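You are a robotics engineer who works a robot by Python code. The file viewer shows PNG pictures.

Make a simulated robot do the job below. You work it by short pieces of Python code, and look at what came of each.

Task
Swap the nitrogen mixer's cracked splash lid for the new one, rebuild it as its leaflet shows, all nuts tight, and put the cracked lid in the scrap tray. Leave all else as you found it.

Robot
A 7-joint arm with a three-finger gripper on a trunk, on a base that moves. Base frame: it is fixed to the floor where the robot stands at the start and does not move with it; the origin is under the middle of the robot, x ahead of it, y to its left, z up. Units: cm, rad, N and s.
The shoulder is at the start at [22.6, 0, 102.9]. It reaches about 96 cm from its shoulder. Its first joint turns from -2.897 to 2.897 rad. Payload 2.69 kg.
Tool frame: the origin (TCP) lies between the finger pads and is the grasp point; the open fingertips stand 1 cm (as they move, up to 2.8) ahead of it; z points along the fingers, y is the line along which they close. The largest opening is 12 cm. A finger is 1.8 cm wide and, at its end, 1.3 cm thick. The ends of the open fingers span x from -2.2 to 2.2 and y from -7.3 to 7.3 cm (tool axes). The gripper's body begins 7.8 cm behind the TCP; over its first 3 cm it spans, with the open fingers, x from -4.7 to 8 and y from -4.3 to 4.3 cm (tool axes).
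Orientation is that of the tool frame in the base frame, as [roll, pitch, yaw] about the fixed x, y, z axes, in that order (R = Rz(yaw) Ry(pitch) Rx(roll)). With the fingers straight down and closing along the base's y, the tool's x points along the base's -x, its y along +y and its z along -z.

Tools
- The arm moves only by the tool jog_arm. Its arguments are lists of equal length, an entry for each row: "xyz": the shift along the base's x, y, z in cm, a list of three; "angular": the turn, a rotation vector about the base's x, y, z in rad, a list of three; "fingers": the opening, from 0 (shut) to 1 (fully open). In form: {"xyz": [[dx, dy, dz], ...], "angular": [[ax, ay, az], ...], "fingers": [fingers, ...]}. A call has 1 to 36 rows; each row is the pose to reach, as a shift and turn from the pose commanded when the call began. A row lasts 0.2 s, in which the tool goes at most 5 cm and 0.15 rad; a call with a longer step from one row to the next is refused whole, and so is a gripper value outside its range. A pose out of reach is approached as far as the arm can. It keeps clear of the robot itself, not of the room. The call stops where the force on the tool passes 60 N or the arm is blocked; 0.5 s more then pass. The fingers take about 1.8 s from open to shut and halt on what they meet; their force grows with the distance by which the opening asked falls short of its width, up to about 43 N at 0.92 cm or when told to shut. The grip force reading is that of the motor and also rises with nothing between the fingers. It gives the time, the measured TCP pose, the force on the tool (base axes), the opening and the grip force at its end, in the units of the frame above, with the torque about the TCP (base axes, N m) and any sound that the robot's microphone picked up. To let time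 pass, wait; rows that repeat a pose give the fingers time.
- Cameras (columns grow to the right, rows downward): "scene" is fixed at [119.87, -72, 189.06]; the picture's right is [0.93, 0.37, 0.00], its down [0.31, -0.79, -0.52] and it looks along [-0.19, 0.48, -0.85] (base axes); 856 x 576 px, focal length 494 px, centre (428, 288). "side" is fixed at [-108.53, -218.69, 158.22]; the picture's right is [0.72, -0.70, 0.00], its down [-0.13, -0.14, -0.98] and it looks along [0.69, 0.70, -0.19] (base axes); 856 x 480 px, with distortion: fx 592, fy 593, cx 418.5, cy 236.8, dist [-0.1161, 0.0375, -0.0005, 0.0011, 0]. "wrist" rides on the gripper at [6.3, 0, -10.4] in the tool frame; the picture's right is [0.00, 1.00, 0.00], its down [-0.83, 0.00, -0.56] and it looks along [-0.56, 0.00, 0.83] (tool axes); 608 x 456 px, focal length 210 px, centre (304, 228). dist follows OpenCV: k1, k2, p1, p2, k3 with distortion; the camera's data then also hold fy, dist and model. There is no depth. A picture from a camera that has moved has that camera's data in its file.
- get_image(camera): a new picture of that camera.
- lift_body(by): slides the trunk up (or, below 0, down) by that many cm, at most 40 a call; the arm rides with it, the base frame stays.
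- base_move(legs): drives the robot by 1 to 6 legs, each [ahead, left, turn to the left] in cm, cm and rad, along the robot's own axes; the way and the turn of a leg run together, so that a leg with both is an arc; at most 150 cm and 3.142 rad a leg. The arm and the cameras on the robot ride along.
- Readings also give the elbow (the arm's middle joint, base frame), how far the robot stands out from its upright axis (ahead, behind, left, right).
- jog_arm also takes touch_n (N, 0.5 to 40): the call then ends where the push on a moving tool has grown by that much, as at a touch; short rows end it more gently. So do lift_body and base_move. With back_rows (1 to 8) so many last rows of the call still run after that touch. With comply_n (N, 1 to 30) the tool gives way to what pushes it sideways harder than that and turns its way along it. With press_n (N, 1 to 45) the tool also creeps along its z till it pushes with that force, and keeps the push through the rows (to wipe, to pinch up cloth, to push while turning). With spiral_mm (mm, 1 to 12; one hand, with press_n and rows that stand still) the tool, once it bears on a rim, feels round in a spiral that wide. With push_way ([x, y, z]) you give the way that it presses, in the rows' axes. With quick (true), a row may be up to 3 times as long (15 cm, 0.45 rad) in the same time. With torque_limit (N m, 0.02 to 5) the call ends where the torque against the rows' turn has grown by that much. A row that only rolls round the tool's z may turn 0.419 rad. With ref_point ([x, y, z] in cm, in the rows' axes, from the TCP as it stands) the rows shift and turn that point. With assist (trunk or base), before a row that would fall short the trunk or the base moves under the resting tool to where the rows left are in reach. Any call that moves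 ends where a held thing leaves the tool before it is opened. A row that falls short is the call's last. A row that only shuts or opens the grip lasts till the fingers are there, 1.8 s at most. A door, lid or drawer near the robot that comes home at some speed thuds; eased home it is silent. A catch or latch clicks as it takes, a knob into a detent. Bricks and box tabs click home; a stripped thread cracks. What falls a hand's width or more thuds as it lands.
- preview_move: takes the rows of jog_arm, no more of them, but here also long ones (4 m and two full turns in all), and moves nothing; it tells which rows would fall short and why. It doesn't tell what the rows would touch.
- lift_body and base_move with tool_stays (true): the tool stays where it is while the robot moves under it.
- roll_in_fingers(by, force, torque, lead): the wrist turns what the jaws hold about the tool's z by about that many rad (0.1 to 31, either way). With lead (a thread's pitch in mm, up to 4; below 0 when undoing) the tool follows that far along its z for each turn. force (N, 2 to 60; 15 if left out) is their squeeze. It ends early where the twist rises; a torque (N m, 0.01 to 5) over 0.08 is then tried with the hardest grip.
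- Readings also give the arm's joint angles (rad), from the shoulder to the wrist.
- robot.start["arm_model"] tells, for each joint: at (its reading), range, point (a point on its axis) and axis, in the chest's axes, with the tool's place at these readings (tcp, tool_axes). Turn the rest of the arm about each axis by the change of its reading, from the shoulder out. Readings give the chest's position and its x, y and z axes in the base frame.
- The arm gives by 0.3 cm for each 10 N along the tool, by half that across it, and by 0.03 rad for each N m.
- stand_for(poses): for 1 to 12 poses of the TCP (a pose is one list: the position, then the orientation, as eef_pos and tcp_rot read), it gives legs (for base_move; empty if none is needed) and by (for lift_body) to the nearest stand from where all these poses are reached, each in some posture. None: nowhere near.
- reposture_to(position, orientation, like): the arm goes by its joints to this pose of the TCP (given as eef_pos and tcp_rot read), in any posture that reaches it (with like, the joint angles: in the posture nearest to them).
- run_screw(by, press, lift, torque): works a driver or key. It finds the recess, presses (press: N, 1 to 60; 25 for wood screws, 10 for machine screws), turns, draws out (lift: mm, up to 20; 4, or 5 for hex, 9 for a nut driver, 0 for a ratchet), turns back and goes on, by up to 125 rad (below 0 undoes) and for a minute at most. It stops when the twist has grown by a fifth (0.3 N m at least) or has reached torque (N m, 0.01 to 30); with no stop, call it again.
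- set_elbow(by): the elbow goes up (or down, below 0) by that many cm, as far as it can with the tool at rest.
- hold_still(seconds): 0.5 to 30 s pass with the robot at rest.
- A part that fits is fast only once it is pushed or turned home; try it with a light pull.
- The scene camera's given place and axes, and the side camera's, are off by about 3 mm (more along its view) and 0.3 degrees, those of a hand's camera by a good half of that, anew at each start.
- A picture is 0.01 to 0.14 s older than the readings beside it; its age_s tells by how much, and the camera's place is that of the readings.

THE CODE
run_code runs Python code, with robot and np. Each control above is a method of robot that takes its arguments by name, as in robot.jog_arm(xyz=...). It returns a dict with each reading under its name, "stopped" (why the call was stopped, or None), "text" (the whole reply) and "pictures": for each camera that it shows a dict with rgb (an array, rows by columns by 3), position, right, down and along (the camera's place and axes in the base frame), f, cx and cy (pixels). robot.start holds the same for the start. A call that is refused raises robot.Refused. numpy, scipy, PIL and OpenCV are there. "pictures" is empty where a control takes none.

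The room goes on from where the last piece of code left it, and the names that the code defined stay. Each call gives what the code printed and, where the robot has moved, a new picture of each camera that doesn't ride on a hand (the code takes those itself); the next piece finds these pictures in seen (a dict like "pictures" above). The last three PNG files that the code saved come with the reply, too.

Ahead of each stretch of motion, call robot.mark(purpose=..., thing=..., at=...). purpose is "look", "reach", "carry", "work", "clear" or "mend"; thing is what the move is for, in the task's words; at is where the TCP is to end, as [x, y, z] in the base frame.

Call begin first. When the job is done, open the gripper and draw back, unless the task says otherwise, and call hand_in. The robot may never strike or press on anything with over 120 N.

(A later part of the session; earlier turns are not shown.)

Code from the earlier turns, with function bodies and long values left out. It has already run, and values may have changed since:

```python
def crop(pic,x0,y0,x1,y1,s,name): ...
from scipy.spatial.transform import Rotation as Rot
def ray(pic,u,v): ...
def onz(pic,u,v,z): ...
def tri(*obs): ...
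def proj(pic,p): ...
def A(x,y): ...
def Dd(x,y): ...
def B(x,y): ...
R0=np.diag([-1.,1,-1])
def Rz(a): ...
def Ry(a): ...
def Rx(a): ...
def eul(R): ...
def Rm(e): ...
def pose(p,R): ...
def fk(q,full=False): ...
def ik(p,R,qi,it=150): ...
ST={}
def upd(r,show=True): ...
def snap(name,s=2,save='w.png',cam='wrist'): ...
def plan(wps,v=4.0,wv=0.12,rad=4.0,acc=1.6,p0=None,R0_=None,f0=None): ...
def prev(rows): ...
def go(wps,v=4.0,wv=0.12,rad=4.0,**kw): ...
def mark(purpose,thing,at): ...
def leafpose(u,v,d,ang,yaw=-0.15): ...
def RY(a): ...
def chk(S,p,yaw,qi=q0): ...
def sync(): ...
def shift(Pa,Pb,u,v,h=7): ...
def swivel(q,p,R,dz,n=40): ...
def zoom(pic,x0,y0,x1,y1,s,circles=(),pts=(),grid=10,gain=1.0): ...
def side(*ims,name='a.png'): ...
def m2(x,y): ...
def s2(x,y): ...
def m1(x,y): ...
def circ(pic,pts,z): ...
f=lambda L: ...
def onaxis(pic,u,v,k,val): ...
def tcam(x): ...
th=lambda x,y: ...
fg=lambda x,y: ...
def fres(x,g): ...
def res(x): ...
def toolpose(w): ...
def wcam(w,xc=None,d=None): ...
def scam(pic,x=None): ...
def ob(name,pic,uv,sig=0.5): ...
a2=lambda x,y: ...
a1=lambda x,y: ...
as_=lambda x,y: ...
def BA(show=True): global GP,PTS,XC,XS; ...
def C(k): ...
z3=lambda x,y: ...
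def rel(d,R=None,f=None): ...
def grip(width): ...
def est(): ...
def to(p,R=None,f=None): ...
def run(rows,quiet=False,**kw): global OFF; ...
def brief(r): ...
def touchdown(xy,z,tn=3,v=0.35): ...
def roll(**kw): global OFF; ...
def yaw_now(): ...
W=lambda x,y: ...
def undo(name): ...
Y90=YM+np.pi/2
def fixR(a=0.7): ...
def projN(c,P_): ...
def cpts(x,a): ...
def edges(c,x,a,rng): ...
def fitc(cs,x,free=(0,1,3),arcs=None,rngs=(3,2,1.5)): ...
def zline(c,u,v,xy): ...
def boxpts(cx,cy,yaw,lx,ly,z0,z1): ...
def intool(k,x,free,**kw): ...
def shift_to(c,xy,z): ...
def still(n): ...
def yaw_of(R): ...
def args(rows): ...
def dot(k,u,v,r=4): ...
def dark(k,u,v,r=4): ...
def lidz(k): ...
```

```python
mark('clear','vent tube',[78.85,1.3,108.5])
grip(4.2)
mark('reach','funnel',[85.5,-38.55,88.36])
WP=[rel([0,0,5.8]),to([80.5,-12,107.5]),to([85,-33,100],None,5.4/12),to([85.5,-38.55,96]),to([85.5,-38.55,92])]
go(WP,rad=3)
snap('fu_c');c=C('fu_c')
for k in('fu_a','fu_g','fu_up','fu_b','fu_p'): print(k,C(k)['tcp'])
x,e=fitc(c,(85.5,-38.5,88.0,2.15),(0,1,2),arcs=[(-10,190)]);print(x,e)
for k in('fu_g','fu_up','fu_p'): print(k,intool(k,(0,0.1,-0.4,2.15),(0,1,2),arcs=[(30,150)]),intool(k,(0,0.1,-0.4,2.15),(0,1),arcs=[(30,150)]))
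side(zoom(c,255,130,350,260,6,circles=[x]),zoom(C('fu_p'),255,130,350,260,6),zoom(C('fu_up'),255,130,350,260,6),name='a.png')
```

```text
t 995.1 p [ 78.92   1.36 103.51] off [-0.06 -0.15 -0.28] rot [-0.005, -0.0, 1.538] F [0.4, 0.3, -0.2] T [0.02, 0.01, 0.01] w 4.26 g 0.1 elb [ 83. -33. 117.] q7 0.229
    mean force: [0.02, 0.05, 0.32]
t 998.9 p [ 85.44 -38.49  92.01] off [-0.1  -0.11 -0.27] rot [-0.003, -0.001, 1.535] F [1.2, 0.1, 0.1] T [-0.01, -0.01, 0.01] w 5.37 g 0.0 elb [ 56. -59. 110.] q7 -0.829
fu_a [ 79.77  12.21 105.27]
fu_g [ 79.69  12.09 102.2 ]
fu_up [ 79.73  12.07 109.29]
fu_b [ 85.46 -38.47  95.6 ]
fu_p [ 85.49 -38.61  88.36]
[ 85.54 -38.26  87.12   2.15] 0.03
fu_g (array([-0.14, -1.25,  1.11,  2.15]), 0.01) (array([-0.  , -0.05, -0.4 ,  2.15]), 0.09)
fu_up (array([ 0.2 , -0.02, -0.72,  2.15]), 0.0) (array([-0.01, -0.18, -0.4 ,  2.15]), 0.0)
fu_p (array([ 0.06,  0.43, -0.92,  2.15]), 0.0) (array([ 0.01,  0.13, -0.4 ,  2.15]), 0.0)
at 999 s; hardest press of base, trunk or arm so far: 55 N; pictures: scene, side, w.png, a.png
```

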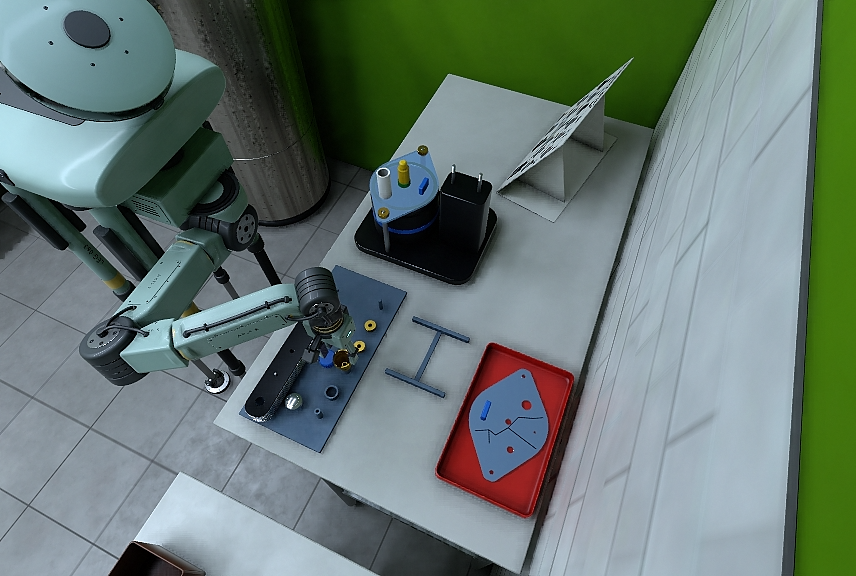

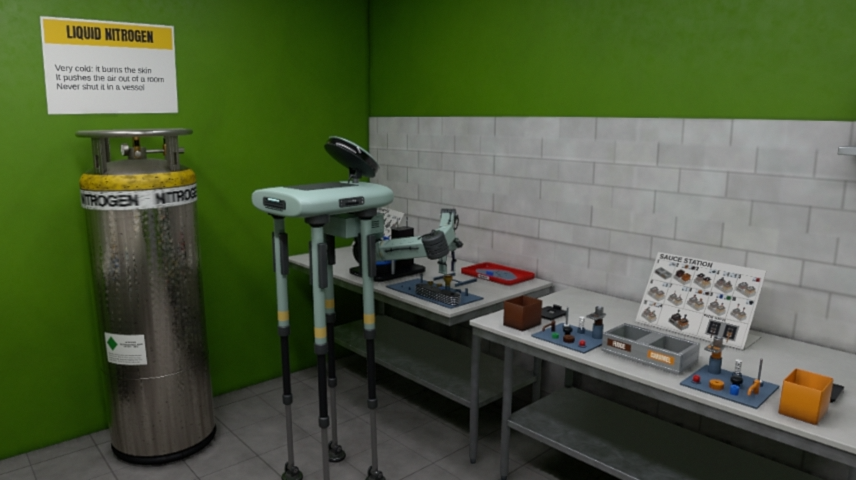

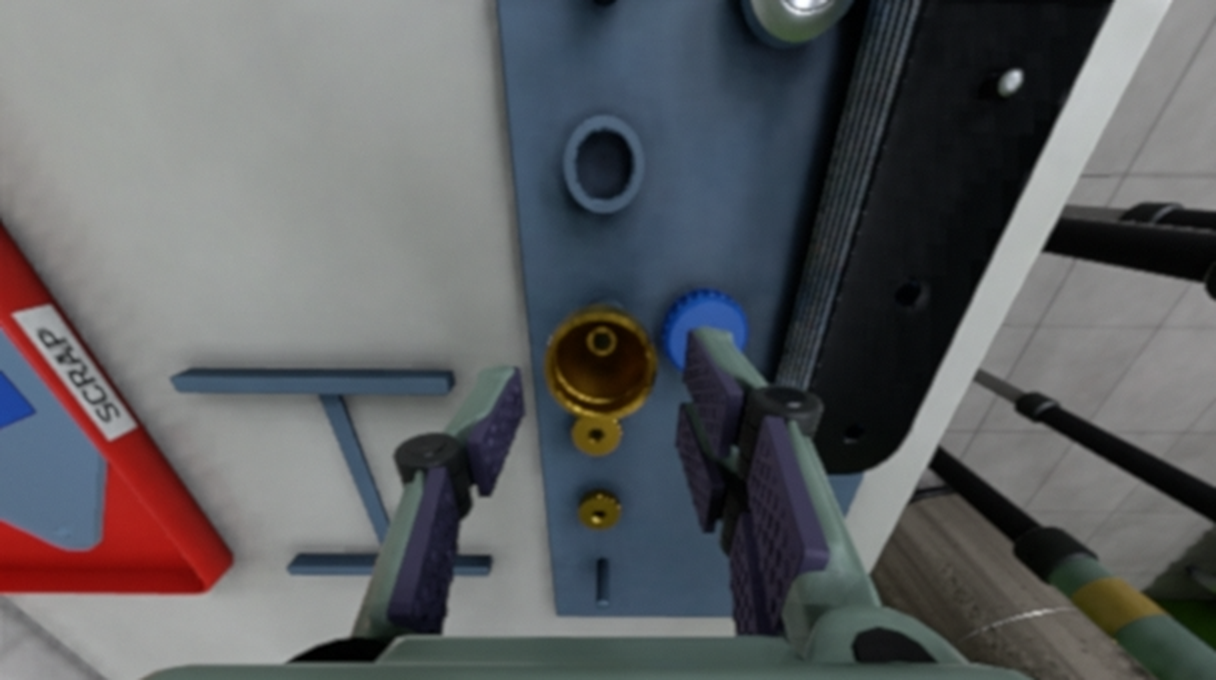

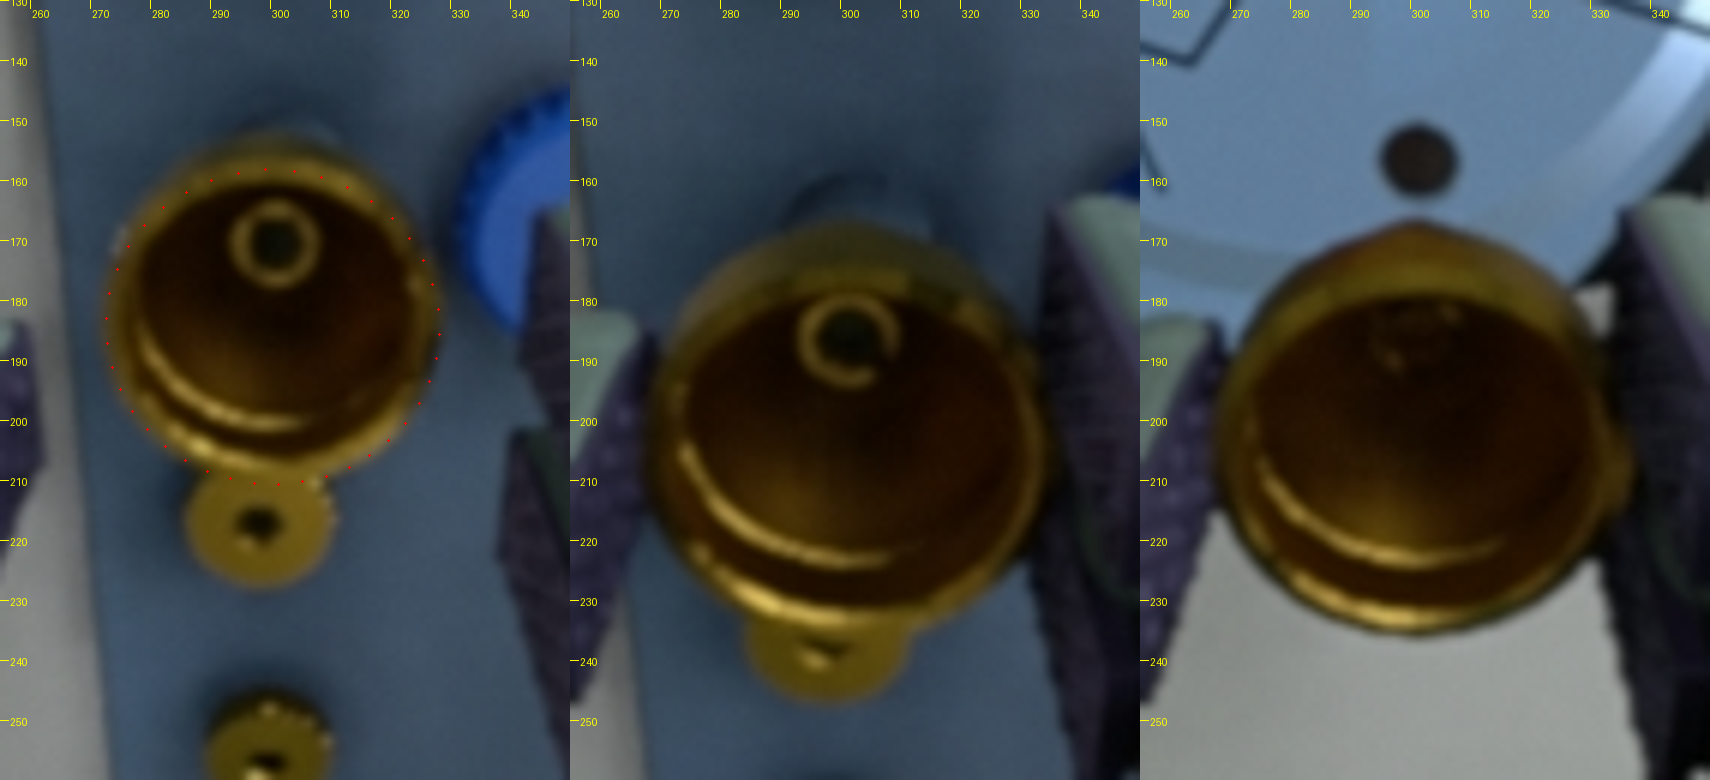

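```python
cp=C('fu_p')
for z,a,b in((84.3,(301.4,186),(300.8,170.6)),):
    print(onz(cp,*a,z)-cp['tcp'],onz(c,*b,z),onz(c,*b,z)-(onz(cp,*a,z)-cp['tcp']))
rp=fitc(cp,(85.49,-38.55,87.1,1.92),(0,1,3),arcs=[(200,340),(30,150)])[0];rc=fitc(c,(85.54,-38.45,87.1,1.92),(0,1,3),arcs=[(200,340),(30,150)])[0]
print(rp,rc,rc[:2]-(rp[:2]-cp['tcp'][:2]))
T=(onz(c,300.8,170.6,84.3)-(onz(cp,301.4,186,84.3)-cp['tcp']))[:2]
go([(shift_to(c,T,88.38),None,None)],v=1.2,touch_n=5)
grip(3.7)
snap('fu_g2')
mark('carry','funnel',[79.72,12.1,102.2])
go([rel([0,0,4])],v=1.2,touch_n=8)
WP=[rel([0,0,7]),to([86,-20,109],RY(Y90)),to([86.3,-2,112.3]),to([85.5,9,112.3]),to([79.75,12.1,111.5]),to([79.72,12.1,107.3])]
rows=plan(WP,rad=3.5);prev(rows)
side(zoom(C('fu_g2'),255,130,350,260,6),zoom(C('fu_p'),255,130,350,260,6),name='a.png')
```

```text
[-0.01 -0.13 -4.06] [ 85.54 -38.56  84.3 ] [ 85.54 -38.43  88.36]
[ 85.44 -38.48  87.1    1.88] [ 85.53 -38.38  87.1    1.88] [ 85.57 -38.52]
t 1001.1 p [ 85.61 -38.56  88.32] off [-0.08 -0.15 -0.28] rot [-0.003, -0.001, 1.535] F [-0.5, -0.1, -0.3] T [0.0, 0.0, -0.03] w 5.37 g 0.1 elb [ 56. -59. 107.] q7 -0.826
t 1001.9 p [ 85.61 -38.55  88.34] off [-0.07 -0.17 -0.29] rot [-0.003, -0.001, 1.535] F [0.3, 0.1, 0.8] T [-0.01, 0.01, -0.01] w 4.3 g 23.6 elb [ 56. -59. 108.] q7 -0.826
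    mean force: [-0.16, -0.1, 0.1]
t 1004.2 p [ 85.63 -38.55  92.37] off [-0.05 -0.18 -0.28] rot [-0.004, 0.0, 1.533] F [-0.2, 0.1, -1.9] T [-0.01, -0.01, -0.03] w 4.3 g 22.5 elb [ 56. -59. 109.] q7 -0.833
20 every row is in reach
at 1004 s; hardest press of base, trunk or arm so far: 55 N; pictures: scene, side, w.png, a.png
```

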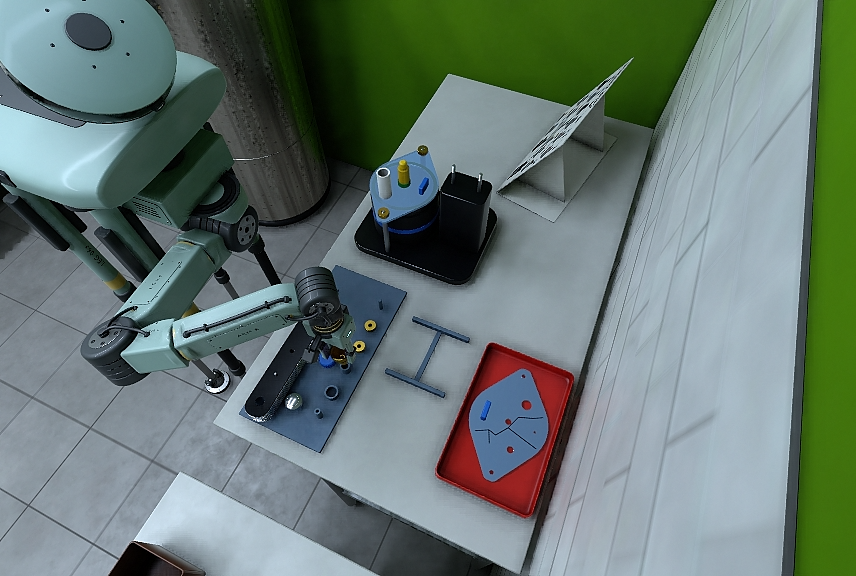

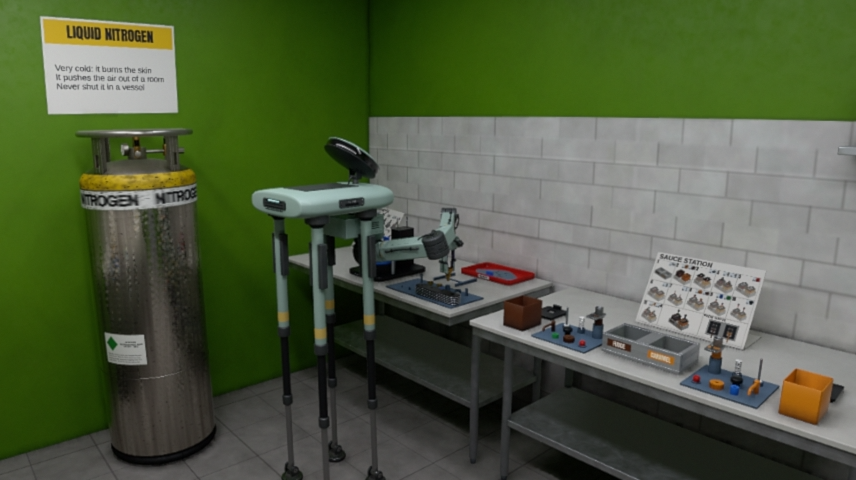

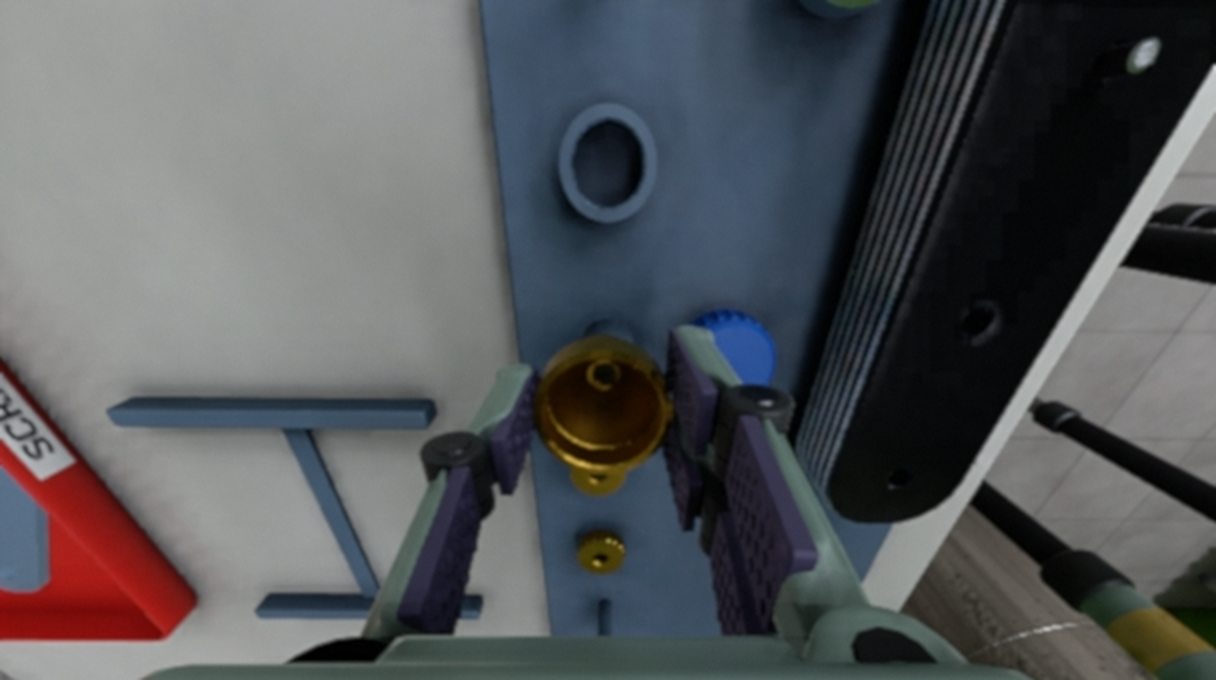

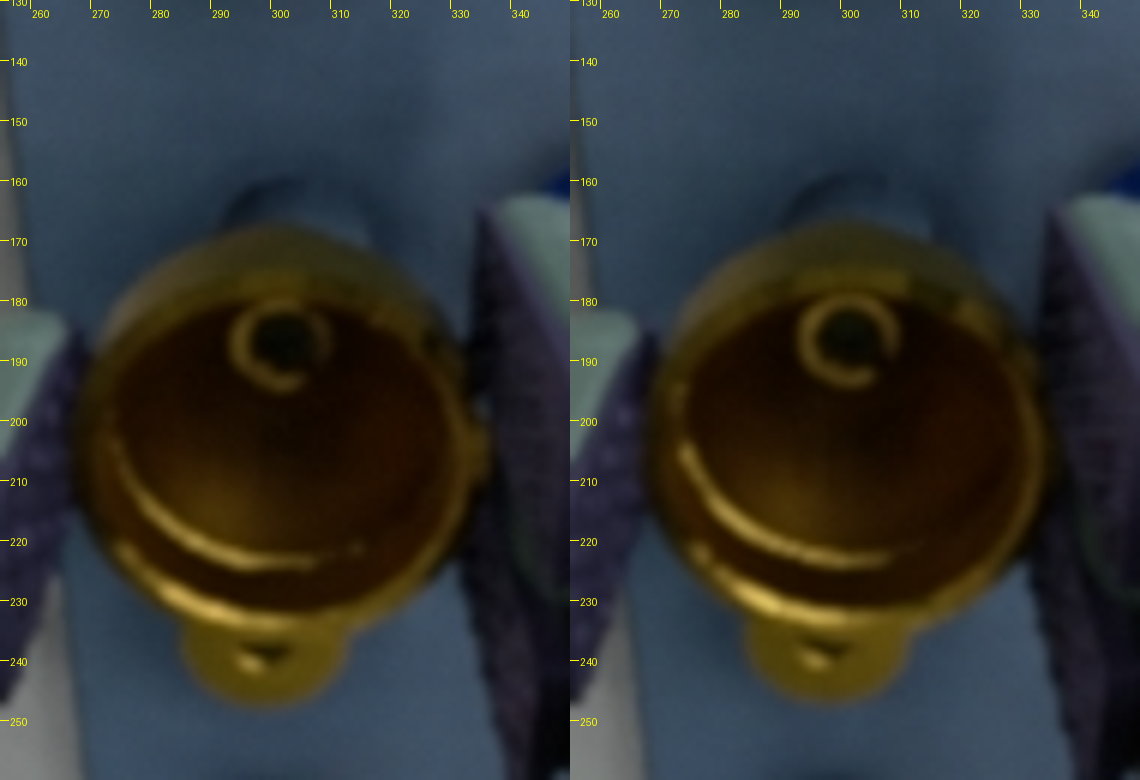

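```python
run(rows)
snap('fu_d');c=C('fu_d')
for k in('fu_g','fu_up','fu_d'):
    cc=C(k);rg=fitc(cc,(81.75,6.57,104.3,0.72),(0,1))[0]
    h=fitc(cc,(79.78,12.2,97.1,0.7),(0,1),arcs=[(180,360)])[0] if k!='fu_g' else None
    rim=fitc(cc,(cc['tcp'][0],cc['tcp'][1]+0.1,cc['tcp'][2]-1.25,1.88),(0,1),arcs=[(200,340)])[0]
    g=fitc(cc,(81.75,6.57,98.1,1.58),(0,1),arcs=[(60,170)])[0]
    print(k,cc['tcp'],'coup',rg[:2],'ring',g[:2],'hole',h,'rim',rim[:2],Rot.from_matrix(cc['R']@R0.T).as_rotvec().round(3).tolist())
side(zoom(c,255,130,350,260,6),zoom(C('fu_up'),255,130,350,260,6),name='a.png')
```

```text
t 1008.6 p [ 79.71  12.22 107.29] off [-0.06 -0.1  -0.29] rot [-0.004, -0.002, 1.536] F [0.0, -0.5, -1.6] T [-0.01, 0.01, 0.03] w 4.3 g 22.7 elb [ 83. -22. 120.] q7 0.218
fu_g [ 79.69  12.09 102.2 ] coup [81.81  6.53] ring [81.72  6.49] hole None rim [79.65 12.22] [0.001, -0.001, 1.538]
fu_up [ 79.73  12.07 109.29] coup [81.81  6.42] ring [81.83  6.54] hole [79.8  12.16 97.1   0.7 ] rim [79.68 12.19] [-0.0, -0.002, 1.539]
fu_d [ 79.71  12.22 107.29] coup [81.76  6.52] ring [81.72  6.63] hole [79.62 12.24 97.1   0.7 ] rim [79.69 12.39] [-0.002, -0.002, 1.534]
at 1009 s; hardest press of base, trunk or arm so far: 55 N; pictures: scene, side, w.png, a.png
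```

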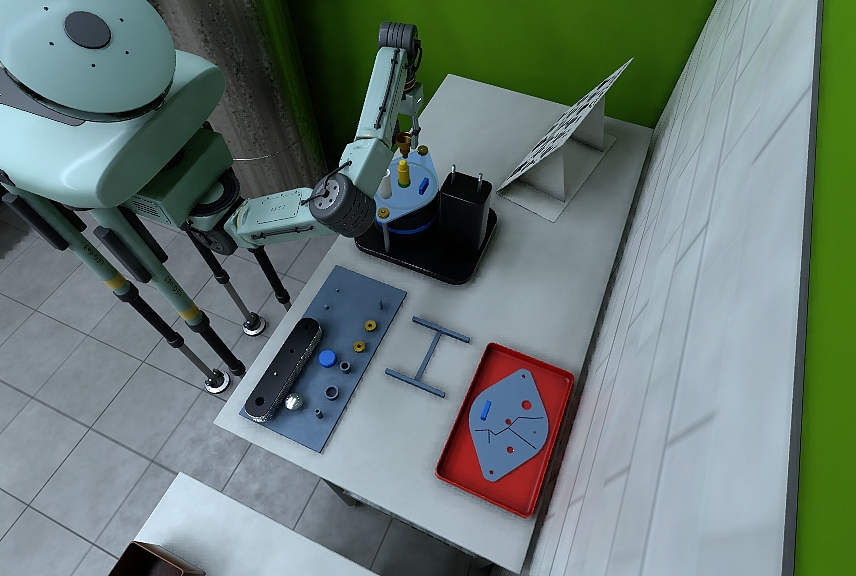

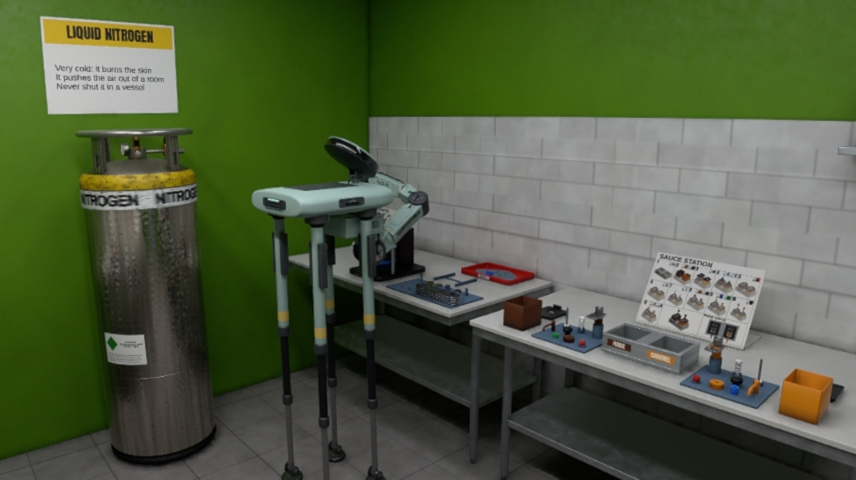

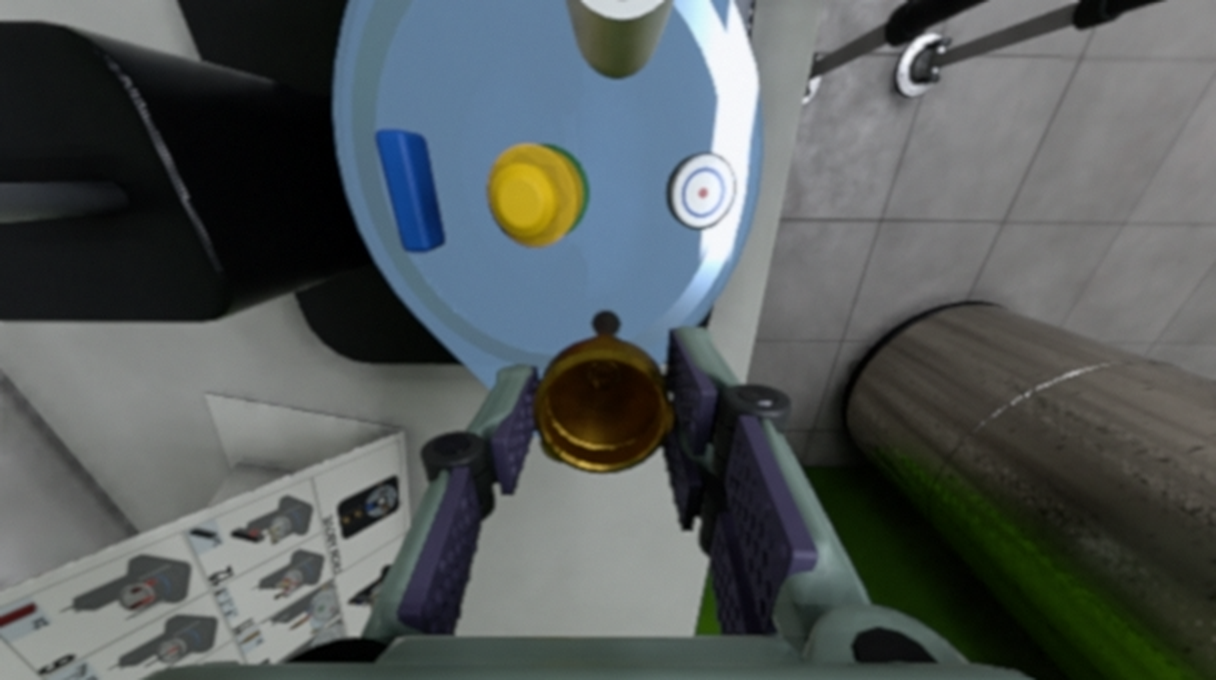

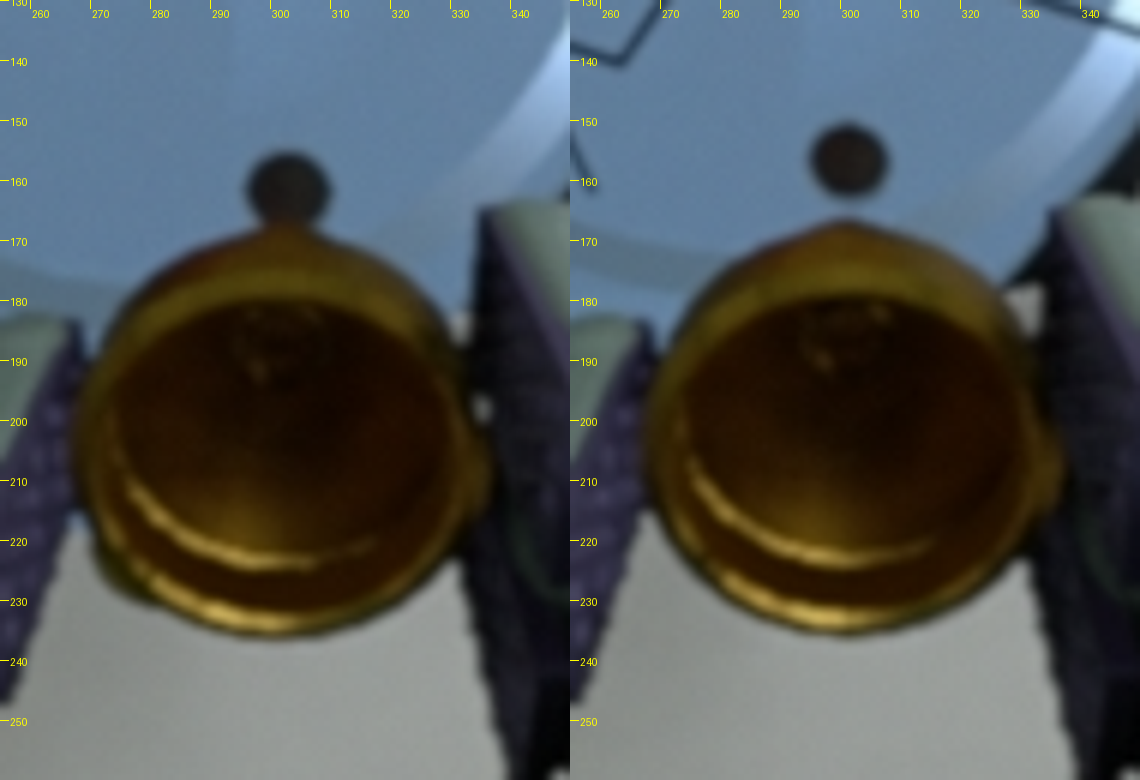

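```python
r=go([rel([-0.07,-0.09,-0.5]),rel([-0.07,-0.09,-5.6])],v=0.35,rad=0.2,touch_n=4)
snap('fu_e')
```

```text
t 1011.5 p [ 79.83  12.   104.18] off [-0.06 -0.1  -0.29] rot [-0.004, -0.003, 1.536] F [0.1, -0.4, 0.7] T [-0.01, 0.0, 0.02] w 4.3 g 22.5 elb [ 84. -23. 118.] q7 0.243
    stopped in row 12: the force on the tool changed by as much as was asked; the commanded pose now lies on the row's line, as far along as the tool got
at 1012 s; hardest press of base, trunk or arm so far: 55 N; pictures: scene, side, w.png
```

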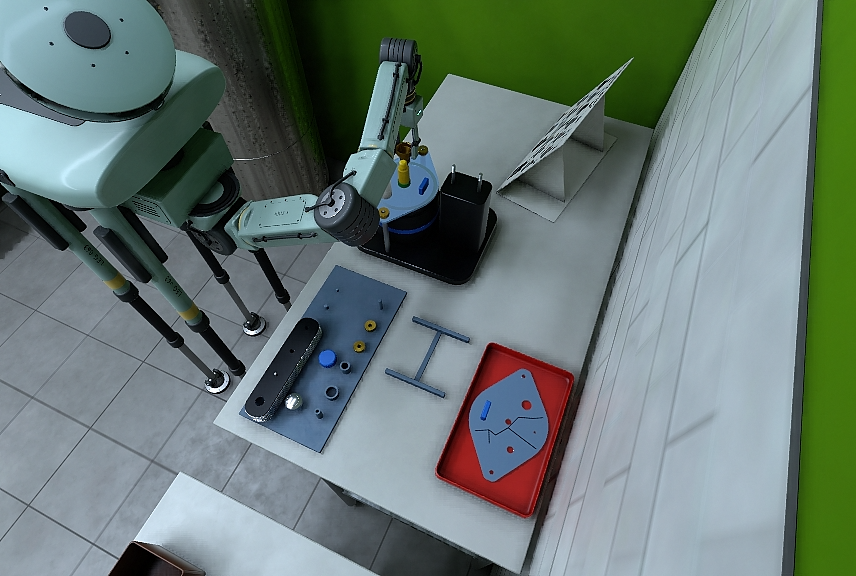

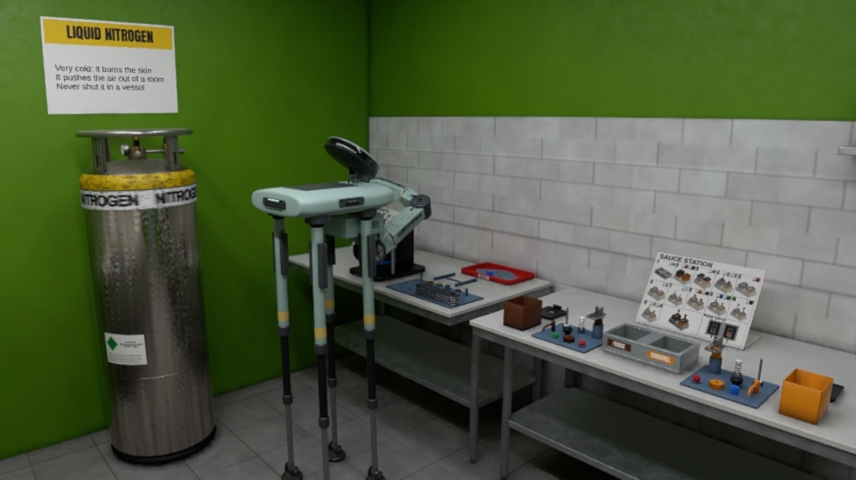

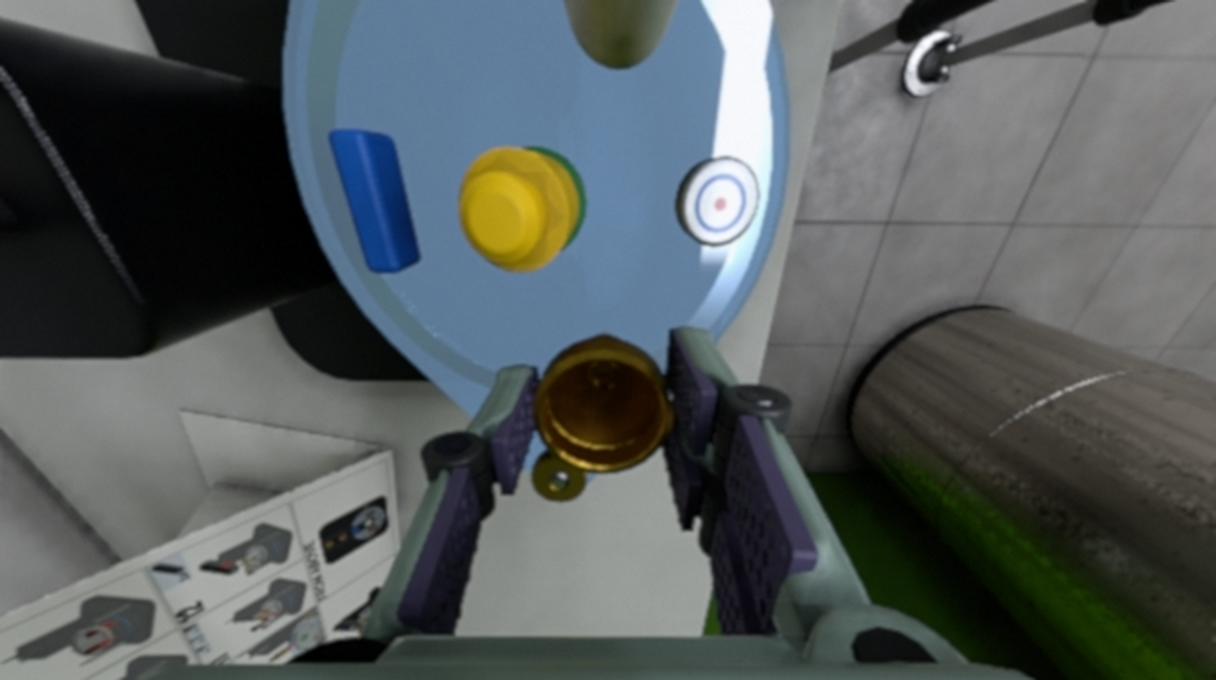

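```python
def dotw(k,u,v,z):
    return onz(C(k),*dot(k,u,v),z)[:2]
for k,uv in(('fu_g',None),('fu_up',None),('fu_d',(351.5,96)),('fu_e',(360,102))):
    cc=C(k);p=proj(cc,(75.7,6.7,99.0)) if uv is None else uv
    d=dotw(k,*p,99.0)
    rg=fitc(cc,(81.75,6.57,104.3,0.72),(0,1))[0]
    g=fitc(cc,(81.75,6.57,98.1,1.58),(0,1),arcs=[(150,240)])[0]
    rim=fitc(cc,(cc['tcp'][0],cc['tcp'][1]+0.1,cc['tcp'][2]-1.25,1.88),(0,1),arcs=[(200,340)])[0]
    print(k,cc['tcp'],'dot',d,'rim-dot',rim[:2]-d,'rim-coup',rim[:2]-rg[:2],'rim-ring',rim[:2]-g[:2],Rot.from_matrix(cc['R']@R0.T).as_rotvec().round(3).tolist())
side(zoom(C('fu_e'),275,150,330,195,14),zoom(C('fu_d'),275,150,330,195,14),name='a.png')
```

```text
fu_g [ 79.69  12.09 102.2 ] dot [75.83  6.75] rim-dot [3.83 5.47] rim-coup [-2.16  5.69] rim-ring [-2.08  5.65] [0.001, -0.001, 1.538]
fu_up [ 79.73  12.07 109.29] dot [75.87  6.71] rim-dot [3.8  5.48] rim-coup [-2.13  5.77] rim-ring [-2.12  5.66] [-0.0, -0.002, 1.539]
fu_d [ 79.71  12.22 107.29] dot [75.78  6.78] rim-dot [3.91 5.61] rim-coup [-2.07  5.88] rim-ring [-2.01  5.74] [-0.002, -0.002, 1.534]
fu_e [ 79.83  12.   104.18] dot [75.91  6.75] rim-dot [3.91 5.42] rim-coup [-1.85  5.56] rim-ring [-2.    5.57] [-0.003, -0.002, 1.535]
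at 1012 s; hardest press of base, trunk or arm so far: 55 N; pictures: a.png
```

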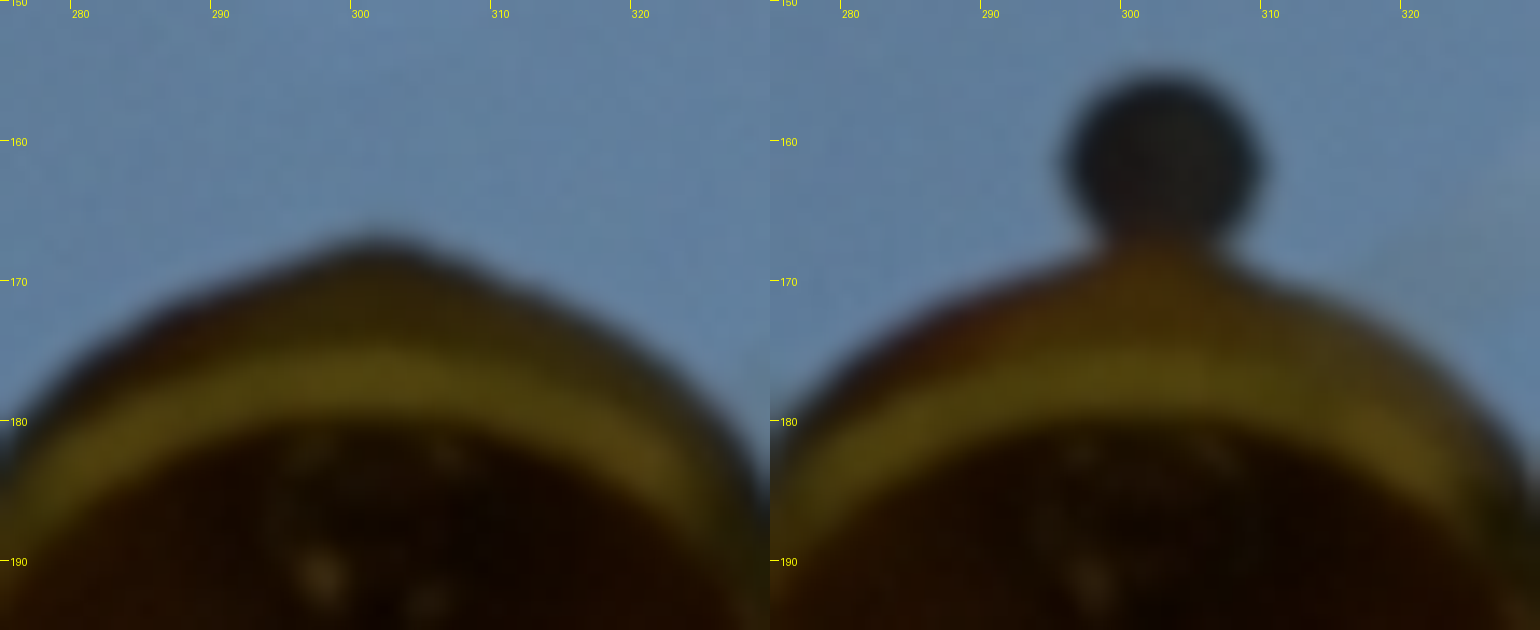

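```python
r=go([rel([-0.08,0.09,0.0]),rel([-0.08,0.09,-2.5])],v=0.2,rad=0.05,touch_n=4)
if ST['pm'][2]>103.0:
    r=run(still(3),press_n=5,spiral_mm=2)
snap('fu_e')
```

```text
t 1015.0 p [ 79.69  12.08 102.17] off [-0.06 -0.1  -0.29] rot [-0.004, -0.003, 1.536] F [0.7, -0.2, -0.4] T [-0.01, -0.03, -0.02] w 4.3 g 23.2 elb [ 84. -23. 117.] q7 0.258
    stopped in row 15: the force on the tool changed by as much as was asked; the commanded pose now lies on the row's line, as far along as the tool got
at 1015 s; hardest press of base, trunk or arm so far: 55 N; pictures: scene, side, w.png
```

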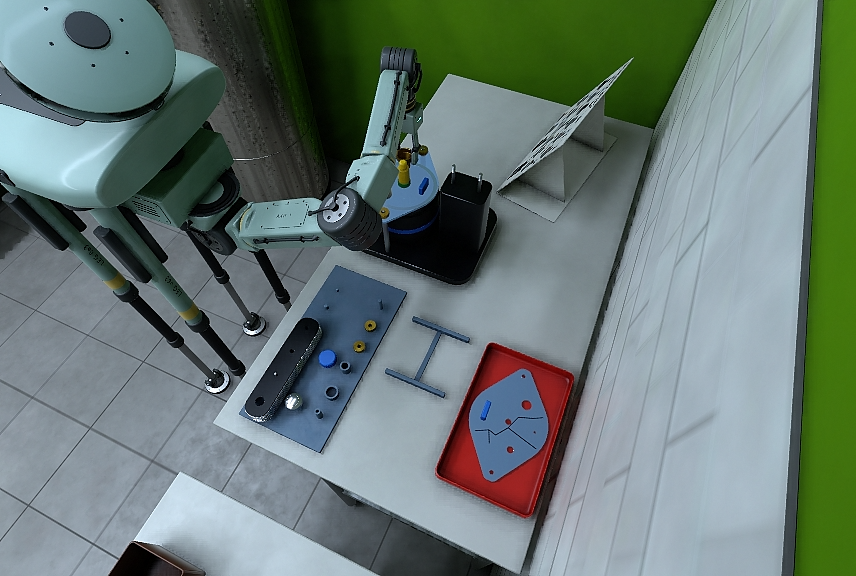

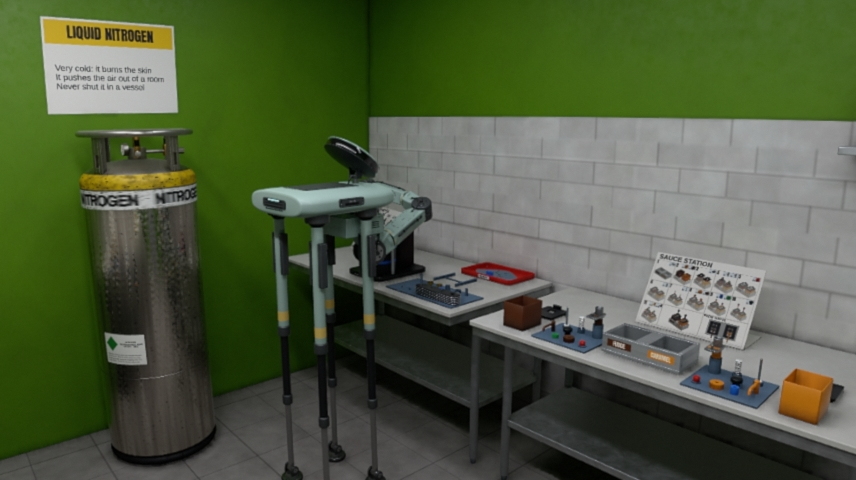

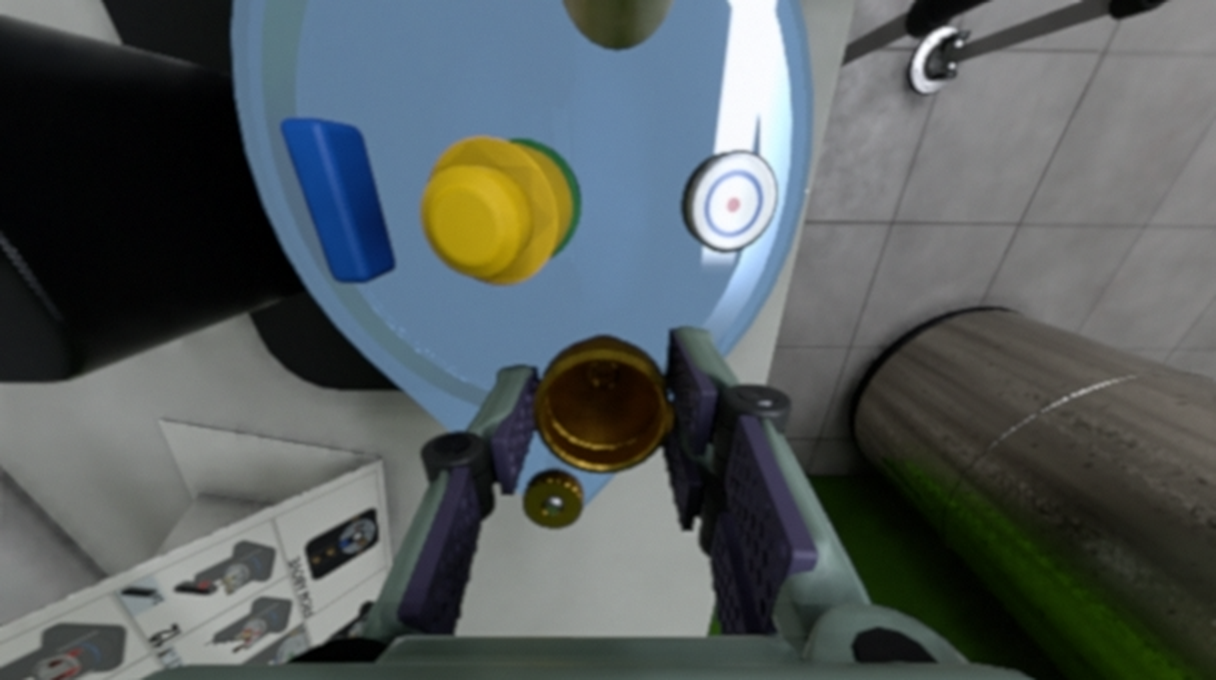

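```python
mark('clear','funnel',[79.7,12.1,109])
grip(5.4)
mark('reach','mixer head',[72.9,-43.5,84.75])
WP=[rel([0,0,7.3]),to([81.5,-8,109.5]),to([80.5,-32,101],None,6.8/12),to([73.3,-43.3,95]),to([72.91,-43.5,89])]
rows=plan(WP,rad=3.5);prev(rows);run(rows)
snap('hd_c');c=C('hd_c')
for k in('hd_a','hd_g','hd_up','hd_p0','hd_p','hd_rel'): print(k,C(k)['tcp'],Rot.from_matrix(C(k)['R']@R0.T).as_rotvec().round(3).tolist())
side(zoom(c,200,0,410,330,2.6,grid=20),zoom(C('hd_g'),200,0,410,330,2.6,grid=20),zoom(C('hd_up'),200,0,410,330,2.6,grid=20),name='a.png')
```

```text
t 1015.6 p [ 79.68  12.12 102.17] off [-0.02 -0.12 -0.29] rot [-0.004, -0.001, 1.531] F [0.1, 0.2, -0.3] T [0.0, -0.03, -0.01] w 5.42 g 0.0 elb [ 84. -23. 117.] q7 0.26
    mean force: [-0.04, 0.21, -0.07]
21 every row is in reach
t 1020.3 p [ 72.95 -43.49  89.06] off [ 0.01 -0.12 -0.25] rot [-0.003, 0.0, 1.536] F [-0.4, 0.2, -0.6] T [0.0, 0.03, 0.02] w 6.77 g 0.1 elb [ 40. -57. 109.] q7 -1.049
hd_a [ 91.46   6.1  111.23] [-0.005, 0.005, -0.032]
hd_g [ 91.48   6.16 106.56] [0.001, -0.007, -0.03]
hd_up [ 91.62   6.26 112.76] [0.001, -0.004, -0.031]
hd_p0 [ 72.86 -43.39  85.04] [0.007, 0.005, 1.536]
hd_p [ 72.91 -43.5   84.75] [-0.003, 0.006, 1.533]
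hd_rel [ 72.93 -43.51  84.78] [-0.003, 0.004, 1.533]
at 1020 s; hardest press of base, trunk or arm so far: 55 N; pictures: scene, side, w.png, a.png
```

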